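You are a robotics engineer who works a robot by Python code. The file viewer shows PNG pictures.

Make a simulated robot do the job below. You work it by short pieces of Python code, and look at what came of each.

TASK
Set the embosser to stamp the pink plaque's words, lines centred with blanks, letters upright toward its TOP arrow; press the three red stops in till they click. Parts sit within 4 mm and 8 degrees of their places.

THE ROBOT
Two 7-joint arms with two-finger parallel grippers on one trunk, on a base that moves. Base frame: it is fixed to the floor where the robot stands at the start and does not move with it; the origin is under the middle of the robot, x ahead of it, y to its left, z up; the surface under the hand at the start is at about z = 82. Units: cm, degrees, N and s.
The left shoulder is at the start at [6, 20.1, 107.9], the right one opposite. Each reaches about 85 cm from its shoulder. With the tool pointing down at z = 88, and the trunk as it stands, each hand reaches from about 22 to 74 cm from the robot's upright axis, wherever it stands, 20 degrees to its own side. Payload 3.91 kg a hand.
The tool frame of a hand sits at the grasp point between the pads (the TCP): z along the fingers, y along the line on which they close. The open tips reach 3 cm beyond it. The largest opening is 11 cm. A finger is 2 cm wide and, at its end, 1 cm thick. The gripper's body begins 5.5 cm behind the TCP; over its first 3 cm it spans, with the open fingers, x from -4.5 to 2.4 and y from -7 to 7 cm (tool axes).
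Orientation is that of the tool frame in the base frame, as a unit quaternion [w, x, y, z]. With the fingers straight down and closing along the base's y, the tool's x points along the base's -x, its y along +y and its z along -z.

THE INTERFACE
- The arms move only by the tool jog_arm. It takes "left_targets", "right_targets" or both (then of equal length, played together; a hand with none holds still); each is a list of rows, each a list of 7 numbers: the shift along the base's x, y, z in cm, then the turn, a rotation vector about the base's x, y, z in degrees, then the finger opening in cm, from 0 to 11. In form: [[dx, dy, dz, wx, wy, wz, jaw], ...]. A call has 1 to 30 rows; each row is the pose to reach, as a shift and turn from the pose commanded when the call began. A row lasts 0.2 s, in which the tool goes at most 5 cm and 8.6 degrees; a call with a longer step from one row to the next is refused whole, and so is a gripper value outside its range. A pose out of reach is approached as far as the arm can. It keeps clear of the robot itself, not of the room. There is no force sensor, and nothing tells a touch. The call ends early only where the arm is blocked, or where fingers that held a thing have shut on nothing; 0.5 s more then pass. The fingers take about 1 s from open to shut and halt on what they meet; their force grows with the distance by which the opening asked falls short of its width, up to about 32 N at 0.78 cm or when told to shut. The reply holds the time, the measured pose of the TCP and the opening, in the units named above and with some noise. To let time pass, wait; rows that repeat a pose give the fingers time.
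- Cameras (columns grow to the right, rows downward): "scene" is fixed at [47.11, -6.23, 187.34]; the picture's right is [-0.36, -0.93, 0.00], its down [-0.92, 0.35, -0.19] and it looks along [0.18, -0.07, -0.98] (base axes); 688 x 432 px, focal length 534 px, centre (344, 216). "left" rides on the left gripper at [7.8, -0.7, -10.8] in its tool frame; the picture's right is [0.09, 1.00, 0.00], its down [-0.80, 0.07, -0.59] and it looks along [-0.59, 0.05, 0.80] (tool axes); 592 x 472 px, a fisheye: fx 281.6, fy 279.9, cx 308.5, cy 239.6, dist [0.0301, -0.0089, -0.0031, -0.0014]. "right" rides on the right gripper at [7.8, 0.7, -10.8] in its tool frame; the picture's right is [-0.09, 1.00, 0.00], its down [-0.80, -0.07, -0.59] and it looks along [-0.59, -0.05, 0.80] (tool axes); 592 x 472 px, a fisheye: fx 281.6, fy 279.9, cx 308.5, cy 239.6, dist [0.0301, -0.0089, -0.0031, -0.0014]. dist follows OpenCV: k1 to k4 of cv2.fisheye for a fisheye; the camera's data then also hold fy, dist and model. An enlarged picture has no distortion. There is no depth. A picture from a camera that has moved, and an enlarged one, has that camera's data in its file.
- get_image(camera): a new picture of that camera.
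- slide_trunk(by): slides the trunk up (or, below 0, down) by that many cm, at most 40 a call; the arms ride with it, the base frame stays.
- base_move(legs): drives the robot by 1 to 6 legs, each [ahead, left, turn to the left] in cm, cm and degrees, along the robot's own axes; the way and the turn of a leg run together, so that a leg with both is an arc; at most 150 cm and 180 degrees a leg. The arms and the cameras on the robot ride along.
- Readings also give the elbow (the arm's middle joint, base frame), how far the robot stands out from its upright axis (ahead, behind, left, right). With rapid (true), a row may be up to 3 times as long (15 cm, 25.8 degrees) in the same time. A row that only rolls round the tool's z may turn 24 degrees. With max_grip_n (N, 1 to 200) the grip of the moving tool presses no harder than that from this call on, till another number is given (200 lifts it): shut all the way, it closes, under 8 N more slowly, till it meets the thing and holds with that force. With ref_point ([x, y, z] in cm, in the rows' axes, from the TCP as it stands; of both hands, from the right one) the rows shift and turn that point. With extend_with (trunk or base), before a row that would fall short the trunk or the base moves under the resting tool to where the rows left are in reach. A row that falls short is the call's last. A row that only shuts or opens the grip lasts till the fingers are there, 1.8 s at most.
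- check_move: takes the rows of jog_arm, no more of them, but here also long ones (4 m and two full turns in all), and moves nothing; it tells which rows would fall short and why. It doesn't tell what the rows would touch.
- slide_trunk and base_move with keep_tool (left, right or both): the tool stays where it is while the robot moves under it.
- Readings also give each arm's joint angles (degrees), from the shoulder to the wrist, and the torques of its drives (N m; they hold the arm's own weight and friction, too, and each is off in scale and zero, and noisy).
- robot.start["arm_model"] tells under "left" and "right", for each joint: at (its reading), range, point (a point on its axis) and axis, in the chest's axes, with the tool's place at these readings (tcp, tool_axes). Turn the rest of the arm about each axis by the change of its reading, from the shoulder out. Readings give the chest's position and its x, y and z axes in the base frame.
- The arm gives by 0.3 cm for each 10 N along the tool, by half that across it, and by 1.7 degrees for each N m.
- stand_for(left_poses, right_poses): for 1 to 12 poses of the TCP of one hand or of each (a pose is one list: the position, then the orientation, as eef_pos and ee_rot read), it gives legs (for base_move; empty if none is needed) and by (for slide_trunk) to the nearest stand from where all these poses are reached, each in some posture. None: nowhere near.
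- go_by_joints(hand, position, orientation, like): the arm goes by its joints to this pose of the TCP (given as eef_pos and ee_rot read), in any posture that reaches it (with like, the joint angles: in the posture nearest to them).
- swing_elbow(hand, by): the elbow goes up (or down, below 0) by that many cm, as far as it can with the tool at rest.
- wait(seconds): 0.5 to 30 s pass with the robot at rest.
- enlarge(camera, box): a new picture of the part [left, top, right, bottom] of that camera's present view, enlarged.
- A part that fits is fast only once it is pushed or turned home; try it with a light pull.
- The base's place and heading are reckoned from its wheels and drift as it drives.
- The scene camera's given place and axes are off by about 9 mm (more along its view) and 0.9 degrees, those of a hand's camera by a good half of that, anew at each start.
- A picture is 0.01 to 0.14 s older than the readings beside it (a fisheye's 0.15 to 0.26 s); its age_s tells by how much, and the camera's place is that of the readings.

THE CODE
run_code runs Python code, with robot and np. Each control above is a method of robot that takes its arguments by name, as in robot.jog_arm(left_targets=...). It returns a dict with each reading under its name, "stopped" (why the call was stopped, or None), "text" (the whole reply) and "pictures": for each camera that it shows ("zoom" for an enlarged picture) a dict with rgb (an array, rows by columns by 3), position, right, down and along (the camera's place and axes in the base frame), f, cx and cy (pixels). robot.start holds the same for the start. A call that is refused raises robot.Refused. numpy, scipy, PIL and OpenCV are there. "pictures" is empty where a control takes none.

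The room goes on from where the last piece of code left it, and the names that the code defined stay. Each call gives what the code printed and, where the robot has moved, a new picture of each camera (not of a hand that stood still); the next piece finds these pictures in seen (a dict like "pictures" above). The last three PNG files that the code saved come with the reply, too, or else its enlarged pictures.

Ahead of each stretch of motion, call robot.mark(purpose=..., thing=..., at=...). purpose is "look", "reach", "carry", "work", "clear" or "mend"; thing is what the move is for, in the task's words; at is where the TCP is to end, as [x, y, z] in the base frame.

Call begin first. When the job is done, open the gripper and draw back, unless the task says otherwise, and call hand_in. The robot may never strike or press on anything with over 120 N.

Request:
begin()

```text
The code runs in /workdir/runs/start0.
time: 0.0
left_eef_pos: [37.5, 4.99, 113.61]
left_ee_rot: [-0.001, -0.001, 1.0, 0.0]
left_finger_gap: 11.02
left_joint angles: [-35.4, 17.8, 1.4, 96.1, -16.7, 78.9, 41.9]
left_joint torques: [-4.8, -6.93, 2.08, -5.21, 0.04, -0.07, 0.03]
left_elbow: [14.33, 25.41, 140.23]
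right_eef_pos: [36.85, -25.01, 114.58]
right_ee_rot: [0.0, 0.001, 1.0, 0.0]
right_finger_gap: 11.0
right_joint angles: [5.8, 1.1, 14.9, 101.2, -20.3, 81.5, 12.9]
right_joint torques: [-2.27, -6.36, 2.38, -5.91, 0.01, 0.0, 0.0]
right_elbow: [6.61, -32.03, 139.55]
trunk travel left (down, up): [-52.3, 6.7]
robot x, y, heading: [-0.0, 0.08, 0.0]
stands out: [42.7, 28.7, 32.5, 38.6]
chest position: [0.31, -0.02, 107.8]
chest axes: [[1.0, 0.0, -0.0013], [0.0, 1.0, 0.0004], [0.0013, -0.0004, 1.0]]
at 0 s; pictures: scene, right, left
```

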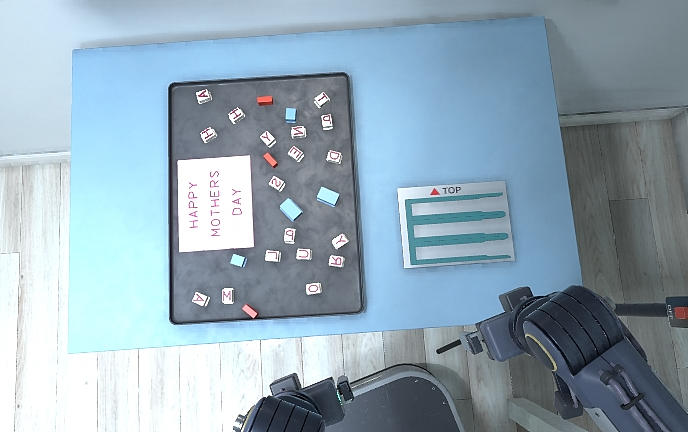

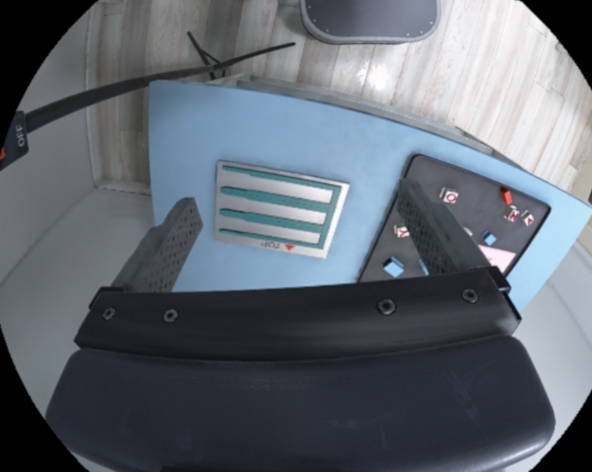

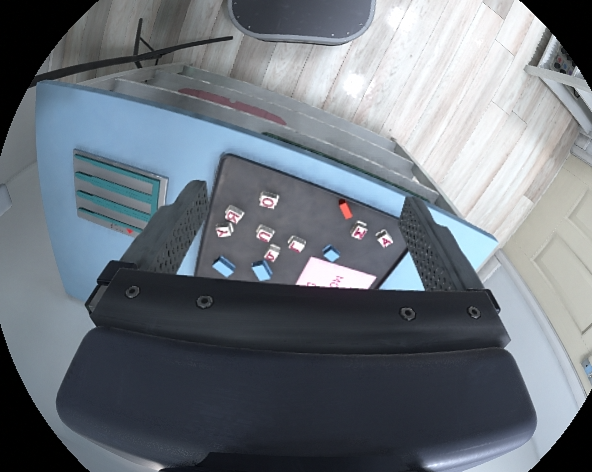

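```python
import numpy as np, cv2
from PIL import Image
print(robot.start.keys())
for k,v in robot.start['pictures'].items():
    print(k,{a:b for a,b in v.items() if a!='rgb'})
print(robot.start['arm_model'])
z1=robot.enlarge(camera='scene',box=[390,170,526,280])
z2=robot.enlarge(camera='scene',box=[160,65,375,200])
z3=robot.enlarge(camera='scene',box=[160,195,375,330])
for z in (z1,z2,z3):
    print({a:(b if a!='rgb' else b.shape) for a,b in z['pictures']['zoom'].items()})
print(z1['text'])
```

```text
dict_keys(['stopped', 'text', 'time', 'left_eef_pos', 'left_ee_rot', 'left_finger_gap', 'left_joint angles', 'left_joint torques', 'left_elbow', 'right_eef_pos', 'right_ee_rot', 'right_finger_gap', 'right_joint angles', 'right_joint torques', 'right_elbow', 'trunk travel left (down, up)', 'robot x, y, heading', 'stands out', 'chest position', 'chest axes', 'pictures', 'arm_model'])
scene {'position': array([ 47.11,  -6.23, 187.34]), 'right': array([-0.3586, -0.9335,  0.    ]), 'down': array([-0.9164,  0.3521, -0.1904]), 'along': array([ 0.1778, -0.0683, -0.9817]), 'f': 534.1, 'cx': 344.0, 'cy': 216.0, 'age_s': 0.065}
right {'position': array([ 29.17, -24.21, 125.41]), 'right': array([0.0897, 0.9959, 0.0011]), 'down': array([ 0.8008, -0.0728,  0.5944]), 'along': array([ 0.5921, -0.0524, -0.8041]), 'f': 281.6, 'cx': 308.5, 'cy': 239.6, 'fy': 279.9, 'dist': array([ 0.0301, -0.0089, -0.0031, -0.0014]), 'model': 'fisheye', 'age_s': 0.237}
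left {'position': array([ 29.55,   4.38, 124.39]), 'right': array([-8.710e-02,  9.962e-01, -8.000e-04]), 'down': array([0.8015, 0.0705, 0.5939]), 'along': array([ 0.5917,  0.0512, -0.8046]), 'f': 281.6, 'cx': 308.5, 'cy': 239.6, 'fy': 279.9, 'dist': array([ 0.0301, -0.0089, -0.0031, -0.0014]), 'model': 'fisheye', 'age_s': 0.211}
{'left': {'at': [-35.41, 17.85, 1.41, 96.05, -16.7, 78.9, 41.89], 'range': [[-129.0, 129.0], [-84.0, 118.0], [-147.0, 147.0], [2.0, 152.0], [-164.0, 164.0], [-115.0, 115.0], [-172.0, 172.0]], 'point': [[5.88, 14.66, -15.1], [5.86, 20.19, 0.02], [8.38, 21.81, 9.71], [14.27, 25.6, 32.31], [21.56, 19.05, 30.41], [37.07, 5.15, 26.36], [37.08, 5.15, 19.36]], 'axis': [[-0.0012, 0.3433, 0.9392], [0.5798, 0.7654, -0.2791], [-0.2486, -0.16, -0.9553], [0.5988, 0.7498, -0.2814], [-0.7309, 0.6553, 0.1909], [0.6677, 0.7445, 0.0007], [-0.0017, 0.0006, 1.0]], 'slides': [False, False, False, False, False, False, False], 'tcp': [37.1, 5.14, 5.86], 'tool_axes': [[-1.0, -0.0001, -0.0017], [-0.0001, 1.0, -0.0006], [0.0017, -0.0006, -1.0]]}, 'right': {'at': [5.83, 1.05, 14.91, 101.21, -20.32, 81.52, 12.88], 'range': [[-129.0, 129.0], [-84.0, 118.0], [-147.0, 147.0], [2.0, 152.0], [-164.0, 164.0], [-115.0, 115.0], [-172.0, 172.0]], 'point': [[5.88, -14.58, -15.08], [5.86, -20.09, 0.04], [6.04, -23.58, 9.56], [6.44, -31.73, 31.77], [16.08, -29.55, 30.32], [36.55, -24.91, 27.26], [36.57, -24.92, 20.26]], 'axis': [[0.0012, 0.3425, -0.9395], [0.1011, 0.9347, 0.3408], [0.0171, -0.3442, 0.9388], [-0.1583, 0.9261, 0.3424], [0.9651, 0.2184, -0.1446], [-0.2209, 0.9753, -0.0013], [0.003, -0.0006, -1.0]], 'slides': [False, False, False, False, False, False, False], 'tcp': [36.61, -24.93, 6.76], 'tool_axes': [[-1.0, 0.0021, -0.003], [0.0021, 1.0, -0.0006], [0.003, -0.0006, -1.0]]}}
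{'position': array([ 47.11,  -6.23, 187.34]), 'right': array([-0.3586, -0.9335,  0.    ]), 'down': array([-0.9164,  0.3521, -0.1904]), 'along': array([ 0.1778, -0.0683, -0.9817]), 'f': 2097.5, 'cx': -103.7, 'cy': 180.7, 'age_s': 0.065, 'rgb': (432, 688, 3)}
{'position': array([ 47.11,  -6.23, 187.34]), 'right': array([-0.3586, -0.9335,  0.    ]), 'down': array([-0.9164,  0.3521, -0.1904]), 'along': array([ 0.1778, -0.0683, -0.9817]), 'f': 1709.1, 'cx': 588.8, 'cy': 483.2, 'age_s': 0.065, 'rgb': (432, 688, 3)}
{'position': array([ 47.11,  -6.23, 187.34]), 'right': array([-0.3586, -0.9335,  0.    ]), 'down': array([-0.9164,  0.3521, -0.1904]), 'along': array([ 0.1778, -0.0683, -0.9817]), 'f': 1709.1, 'cx': 588.8, 'cy': 67.2, 'age_s': 0.065, 'rgb': (432, 688, 3)}
3.93 times; it has an f, cx and cy of its own
at 0 s; pictures: 002_zoom.png, 003_zoom.png, 004_zoom.png
```

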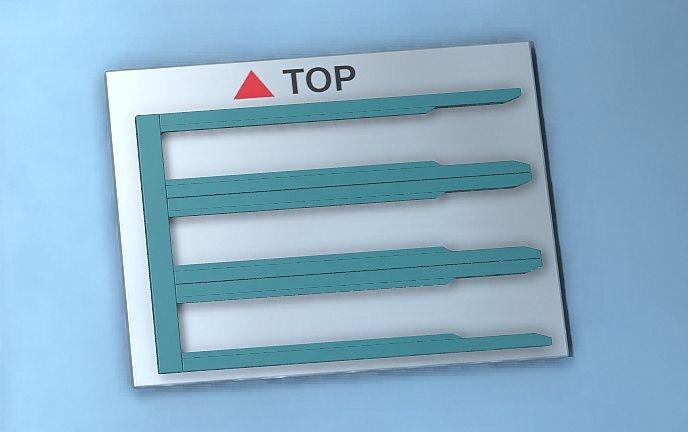

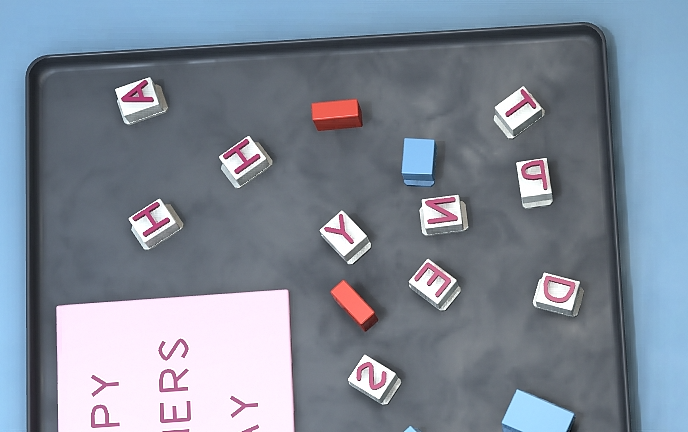

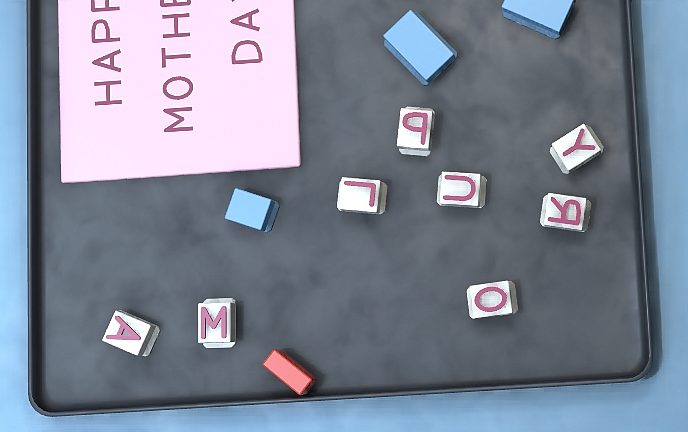

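```python
def zoom(cam,box,n=1):
    ims=[]
    for i in range(n):
        p=robot.enlarge(camera=cam,box=[int(b) for b in box])['pictures']['zoom']
        ims.append(p['rgb'].astype(float))
    p=dict(p); p['rgb']=np.clip(np.mean(ims,0)+.5,0,255).astype(np.uint8)
    return p
def save(a,name,s=1):
    if s!=1: a=cv2.resize(a,None,fx=s,fy=s,interpolation=cv2.INTER_CUBIC)
    Image.fromarray(a).save(name)
a=zoom('right',[205,150,360,265]); save(a['rgb'],'a.png',2)
b=zoom('left',[65,140,180,240]); save(b['rgb'],'b.png',2)
c=zoom('left',[205,180,320,285]); save(c['rgb'],'c.png',2)
ZR0,ZL0,ZL1=a,b,c
print({k:v for k,v in a.items() if k!='rgb'},a['rgb'].shape)
```

```text
{'position': array([ 29.17, -24.21, 125.41]), 'right': array([0.0897, 0.9959, 0.0011]), 'down': array([ 0.8008, -0.0728,  0.5944]), 'along': array([ 0.5921, -0.0524, -0.8041]), 'f': 1007.7, 'cx': 399.5, 'cy': 421.9, 'age_s': 0.237} (592, 592, 3)
at 0 s; pictures: a.png, b.png, c.png
```

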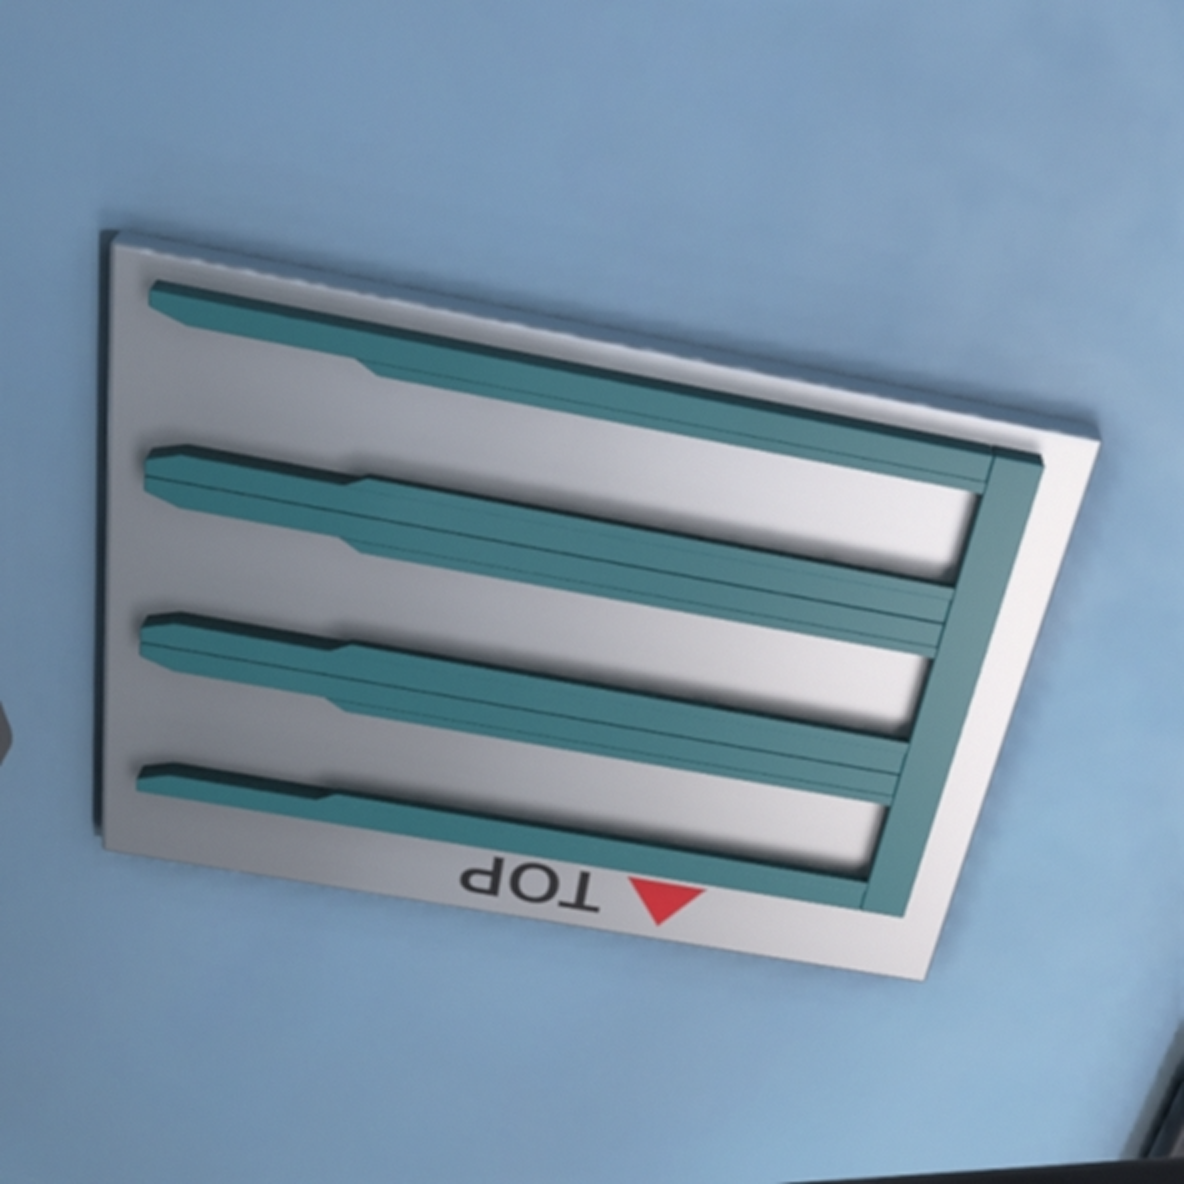

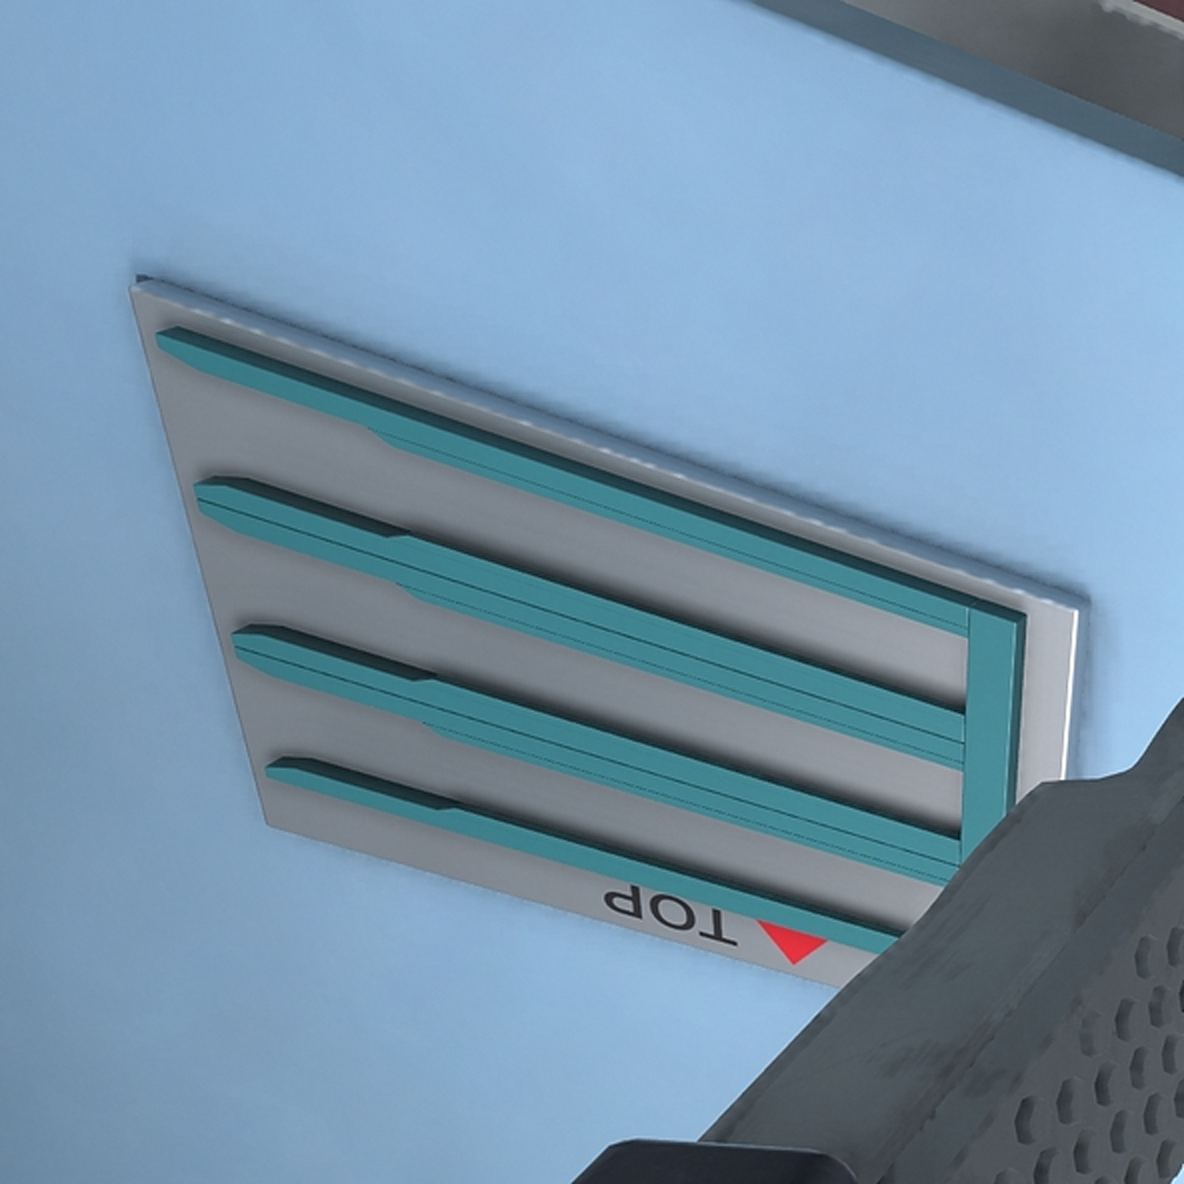

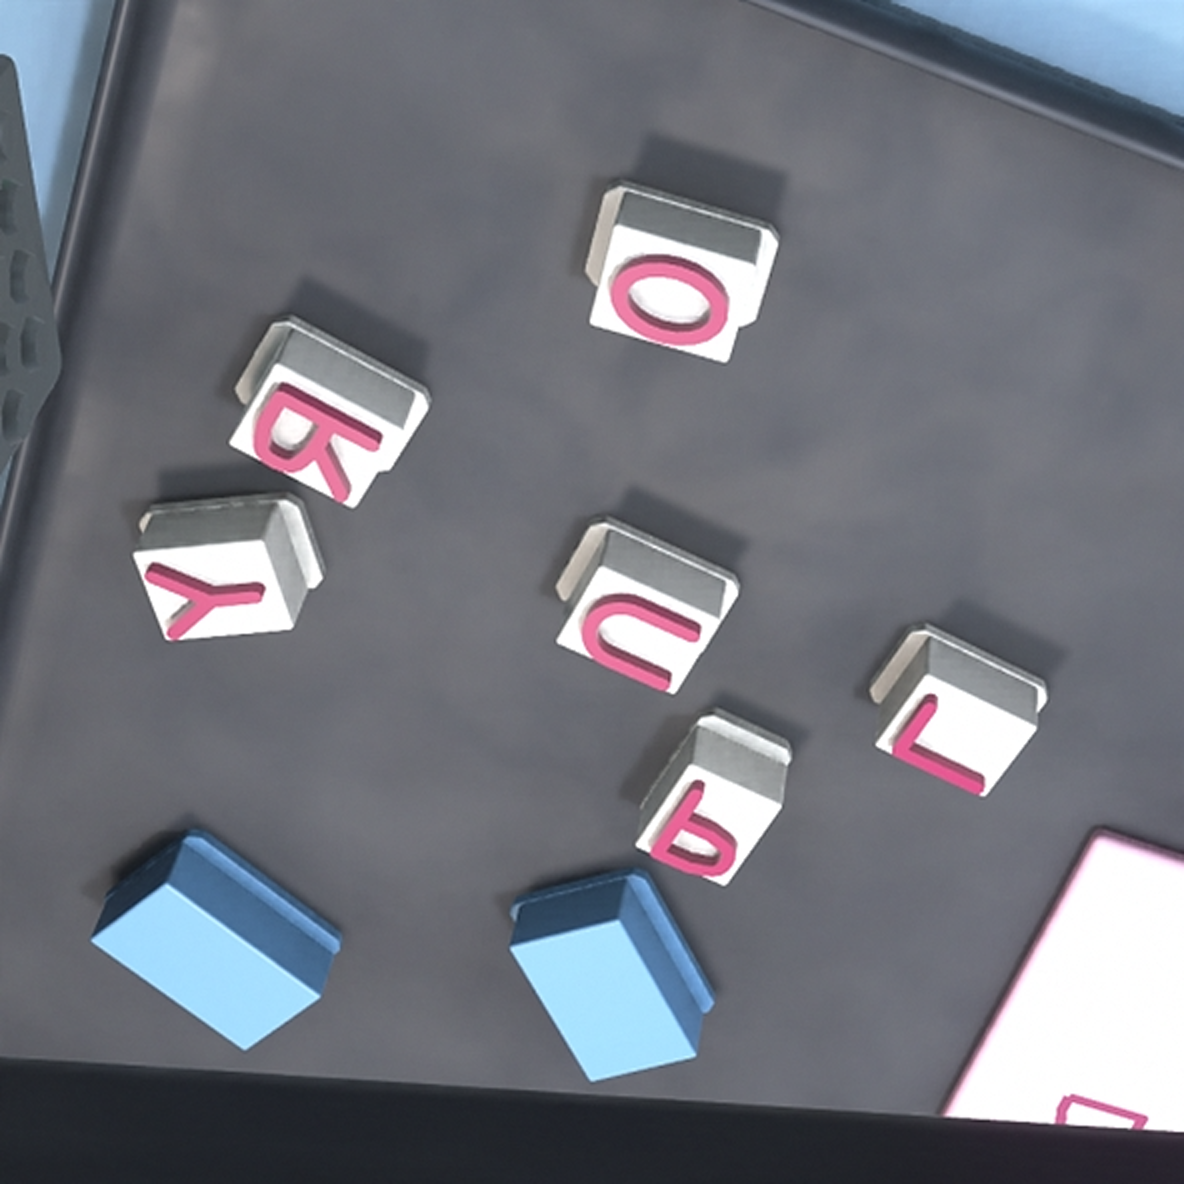

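```python
a=zoom('left',[315,185,400,270]); save(a['rgb'],'a.png',2); ZL2=a
b=zoom('right',[475,175,550,250]); save(b['rgb'],'b.png',2); ZR1=b
c=zoom('scene',[235,85,350,170]); save(c['rgb'],'c.png',2)
```

```text
at 0 s; pictures: a.png, b.png, c.png
```

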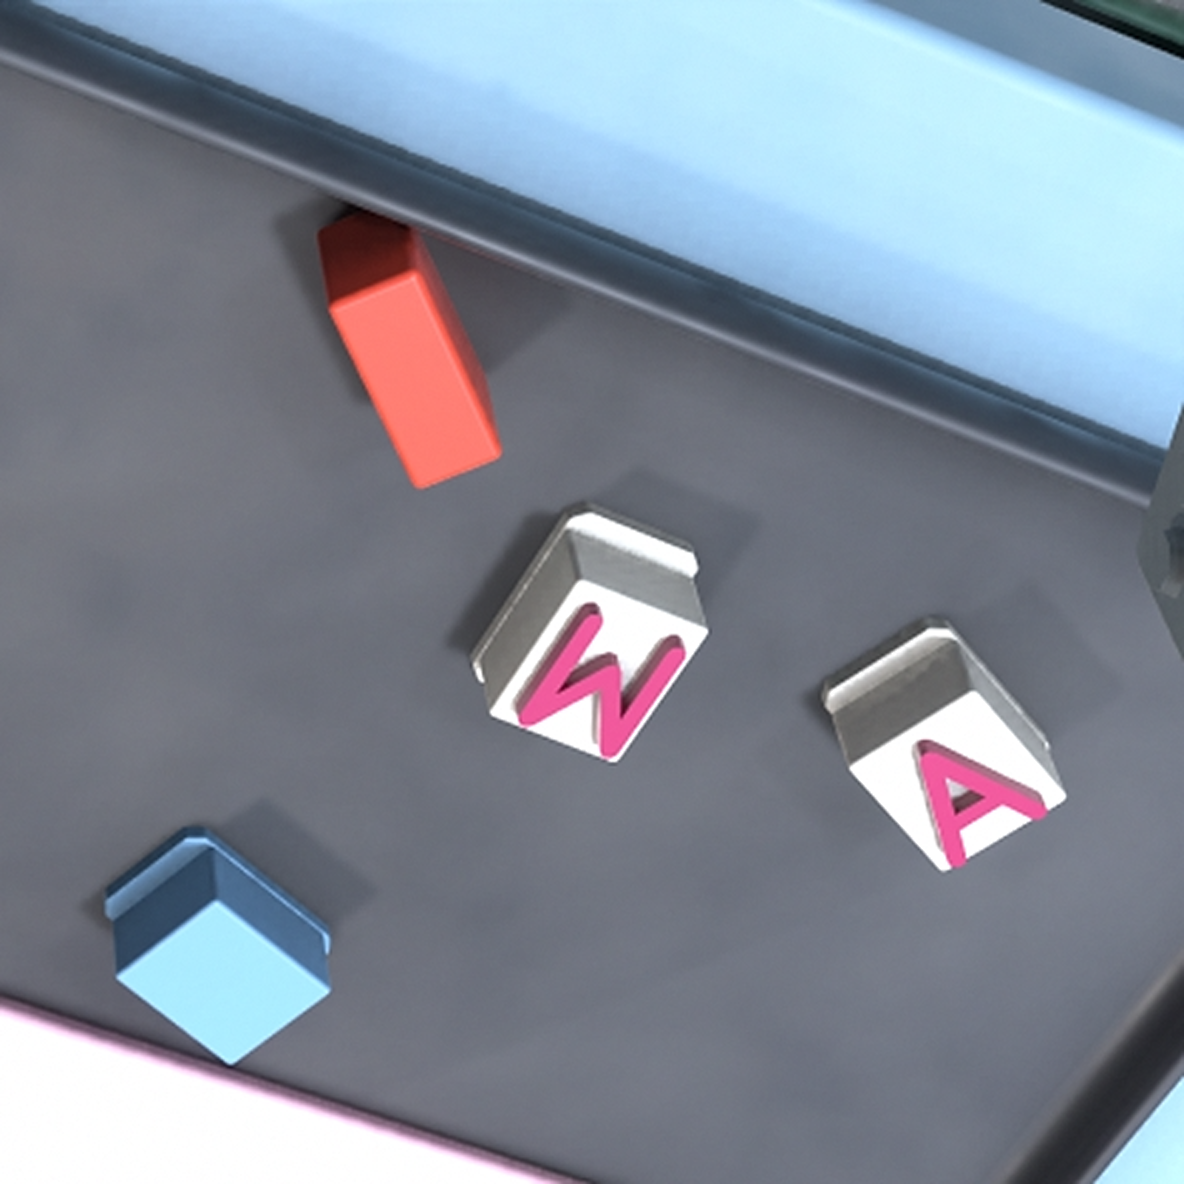

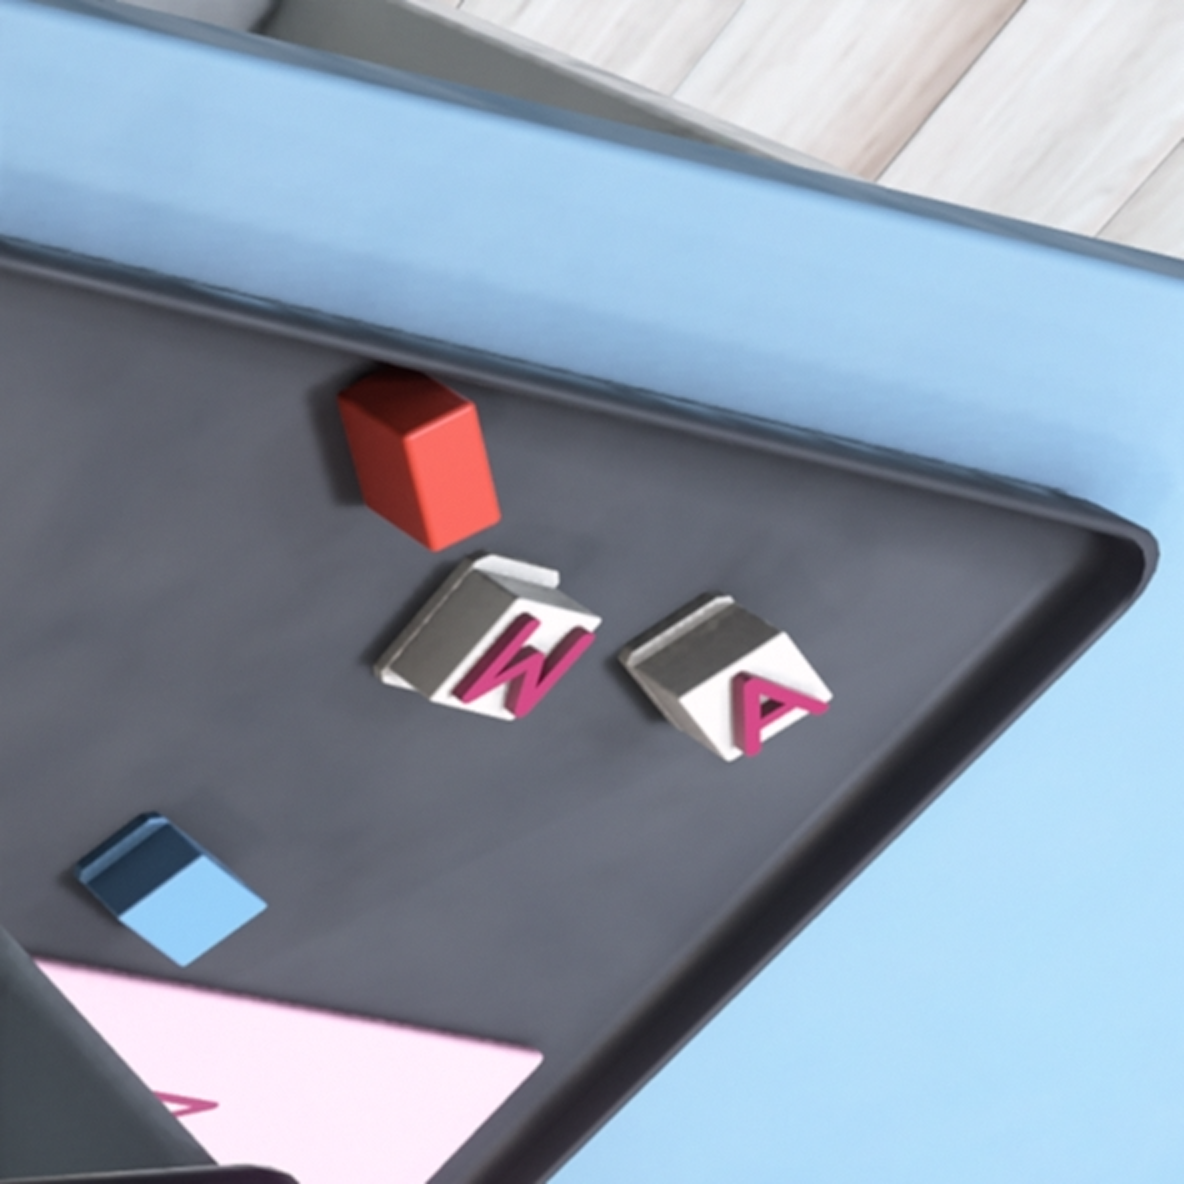

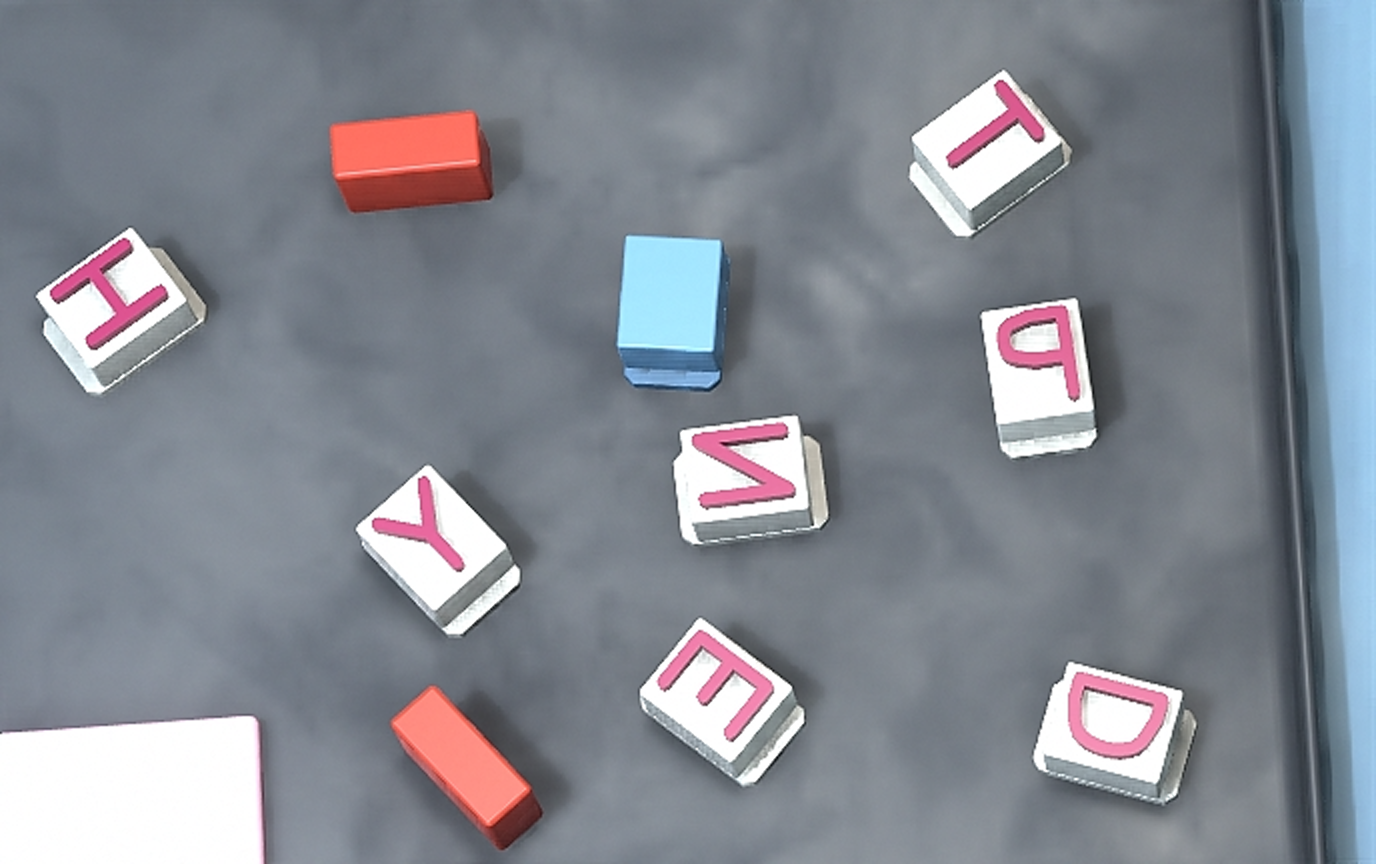

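```python
from scipy.spatial.transform import Rotation as Rot
from scipy.optimize import least_squares
def camR(p):
    M=np.array([p['right'],p['down'],p['along']],float)
    u,s,vt=np.linalg.svd(M); return u@vt
def proj(p,P):
    P=np.atleast_2d(P); c=(P-p['position'])@camR(p).T
    if p.get('model')=='fisheye':
        r=np.hypot(c[:,0],c[:,1]); th=np.arctan2(r,c[:,2]); k=p['dist']
        td=th*(1+k[0]*th**2+k[1]*th**4+k[2]*th**6+k[3]*th**8)
        return np.c_[p['f']*td*c[:,0]/r+p['cx'],p['fy']*td*c[:,1]/r+p['cy']]
    return np.c_[p['f']*c[:,0]/c[:,2]+p['cx'],p['f']*c[:,1]/c[:,2]+p['cy']]
def ray(p,uv):
    uv=np.atleast_2d(np.array(uv,float))
    d=np.c_[(uv[:,0]-p['cx'])/p['f'],(uv[:,1]-p['cy'])/p['f'],np.ones(len(uv))]@camR(p)
    return d/np.linalg.norm(d,axis=1)[:,None]
def onz(p,uv,z):
    d=ray(p,uv); t=(z-p['position'][2])/d[:,2]; return p['position']+d*t[:,None]
def tri(obs):
    A=np.zeros((3,3));b=np.zeros(3)
    for p,uv in obs:
        d=ray(p,uv)[0]; M=np.eye(3)-np.outer(d,d); A+=M; b+=M@p['position']
    X=np.linalg.solve(A,b)
    return X,[np.round(np.linalg.norm(np.cross(ray(p,uv)[0],X-p['position'])),2) for p,uv in obs]
np.set_printoptions(precision=3,suppress=True,linewidth=150)
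S0=z1['pictures']['zoom']
h=lambda u,v:((u+.5)/2-.5,(v+.5)/2-.5)
for s,r,l in [((568,356),(113,245),(130,289)),((135,387),(1100,441),(1077,611)),((529,41),(104,847),(269,825)),((105,70),(923,980),None),((159,373),(1043,465),(1018,623)),((136,115),(903,916),None),((251,70),(659,926),(794,964))]:
    o=[(S0,s),(ZR0,h(*r))]+([(ZL0,h(*l))] if l else [])
    print(tri(o), tri(o[1:]) if l else '')
for l,r in [((421,488),(435,551)),((501,455),(500,517)),((231,1064),(185,965)),((945,870),(729,761))]:
    print(tri([(ZL2,h(*l)),(ZR1,h(*r))]))
# scene mosaic
tiles=[]
for y0 in range(60,330,60):
    for x0 in (160,260):
        tiles.append(zoom('scene',[x0,y0,x0+115,y0+72]))
for y0 in (170,215):
    for x0 in (385,420):
        tiles.append(zoom('scene',[x0,y0,x0+115,y0+72]))
def rect(ps,x0,x1,y0,y1,z,s):
    xs=np.arange(x1,x0,-1/s); ys=np.arange(y1,y0,-1/s)
    Y,X=np.meshgrid(ys,xs); P=np.c_[X.ravel(),Y.ravel(),np.full(X.size,z)]
    out=np.zeros(X.shape+(3,),np.uint8)
    for p in ps:
        uv=proj(p,P).reshape(X.shape+(2,)).astype(np.float32)
        im=cv2.remap(p['rgb'],uv[...,0],uv[...,1],cv2.INTER_CUBIC)
        H,W=p['rgb'].shape[:2]
        m=(uv[...,0]>2)&(uv[...,0]<W-3)&(uv[...,1]>2)&(uv[...,1]<H-3)
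        out[m]=im[m]
    return out
o=rect(tiles,38,98,-22,32,84,22); save(o,'a.png')
```

```text
(array([ 44.823, -42.671,  78.717]), [np.float64(0.86), np.float64(0.81), np.float64(0.81)]) (array([ 43.633, -40.905,  81.089]), [np.float64(0.14), np.float64(0.14)])
(array([ 51.34 , -20.01 ,  79.947]), [np.float64(1.46), np.float64(1.27), np.float64(0.59)]) (array([ 50.037, -18.983,  81.742]), [np.float64(0.18), np.float64(0.18)])
(array([ 61.351, -47.611,  79.158]), [np.float64(0.43), np.float64(0.61), np.float64(0.65)]) (array([ 59.918, -46.053,  80.917]), [np.float64(0.31), np.float64(0.31)])
(array([ 67.67 , -24.943,  80.814]), [np.float64(1.02), np.float64(1.02)]) 
(array([ 51.571, -21.421,  80.504]), [np.float64(1.37), np.float64(1.23), np.float64(0.57)]) (array([ 50.261, -20.374,  82.305]), [np.float64(0.17), np.float64(0.17)])
(array([ 64.742, -25.398,  81.457]), [np.float64(1.04), np.float64(1.04)]) 
(array([ 65.068, -32.45 ,  79.863]), [np.float64(0.88), np.float64(0.97), np.float64(0.59)]) (array([ 63.478, -31.186,  81.563]), [np.float64(0.35), np.float64(0.35)])
(array([54.679, 13.077, 83.739]), [np.float64(0.14), np.float64(0.14)])
(array([54.042, 13.999, 83.778]), [np.float64(0.11), np.float64(0.11)])
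(array([64.983, 12.07 , 83.365]), [np.float64(0.2), np.float64(0.2)])
(array([60.557, 21.528, 83.305]), [np.float64(0.16), np.float64(0.16)])
at 0 s; pictures: a.png
```

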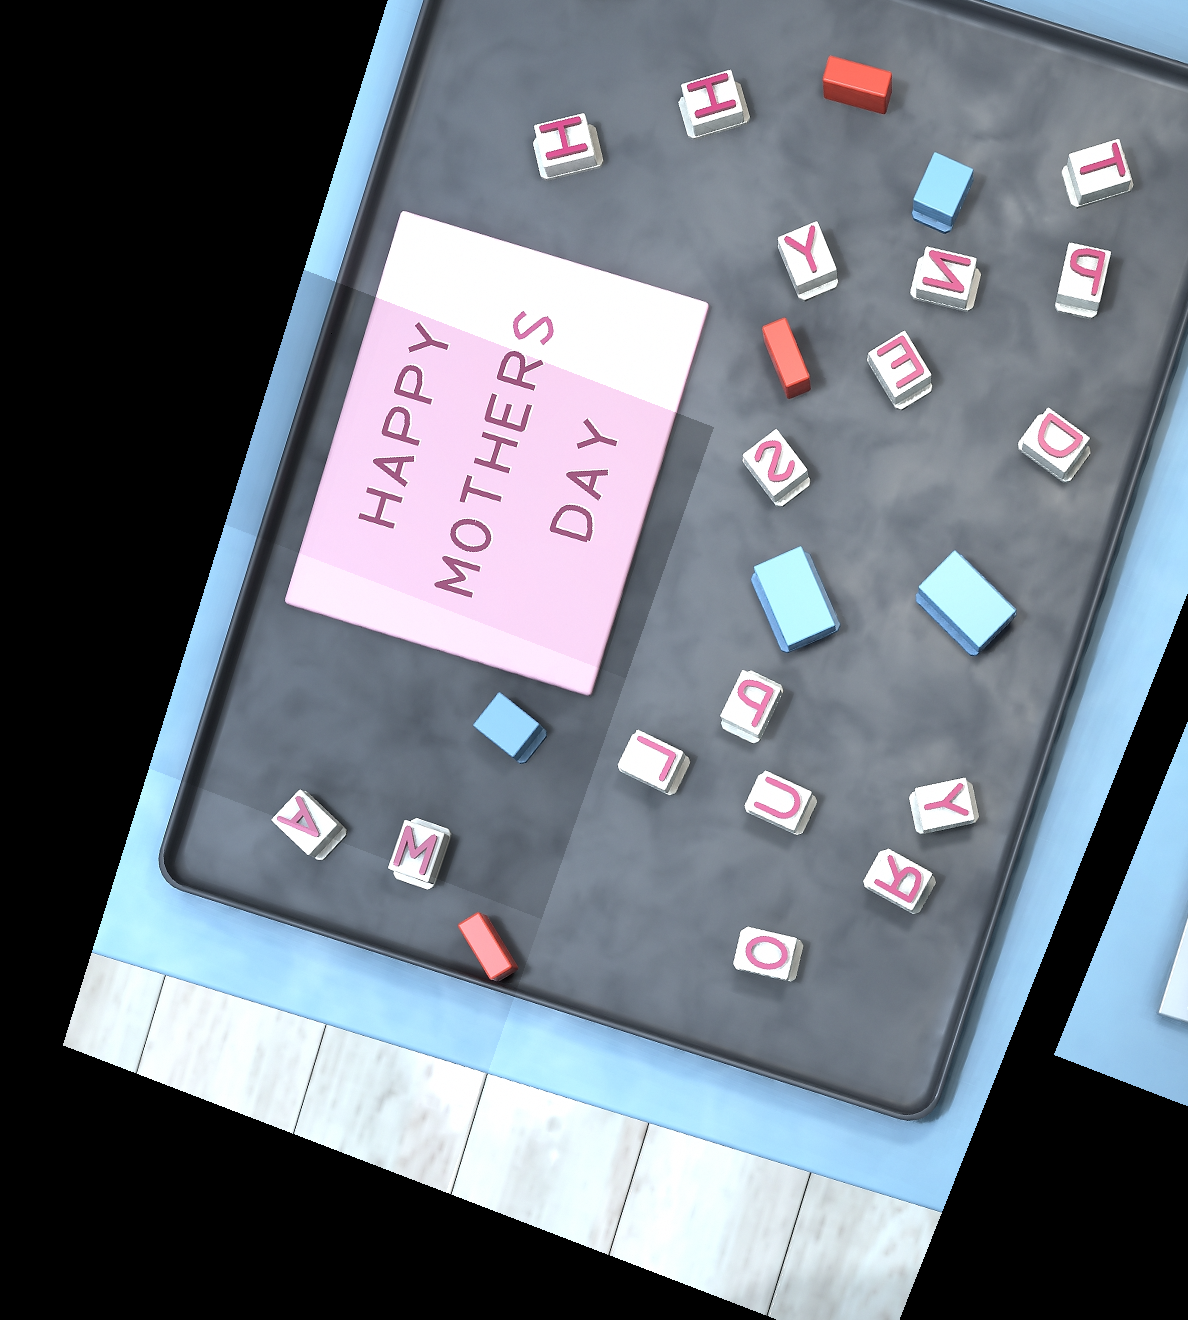

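```python
a=zoom('left',[130,0,460,220]); save(a['rgb'],'a.png',2); ZL3=a
b=zoom('right',[130,0,480,190]); save(b['rgb'],'b.png',2); ZR2=b
c=zoom('scene',[300,250,688,432]); save(c['rgb'],'c.png',2); ZS3=c
```

```text
at 0 s; pictures: a.png, b.png, c.png
```

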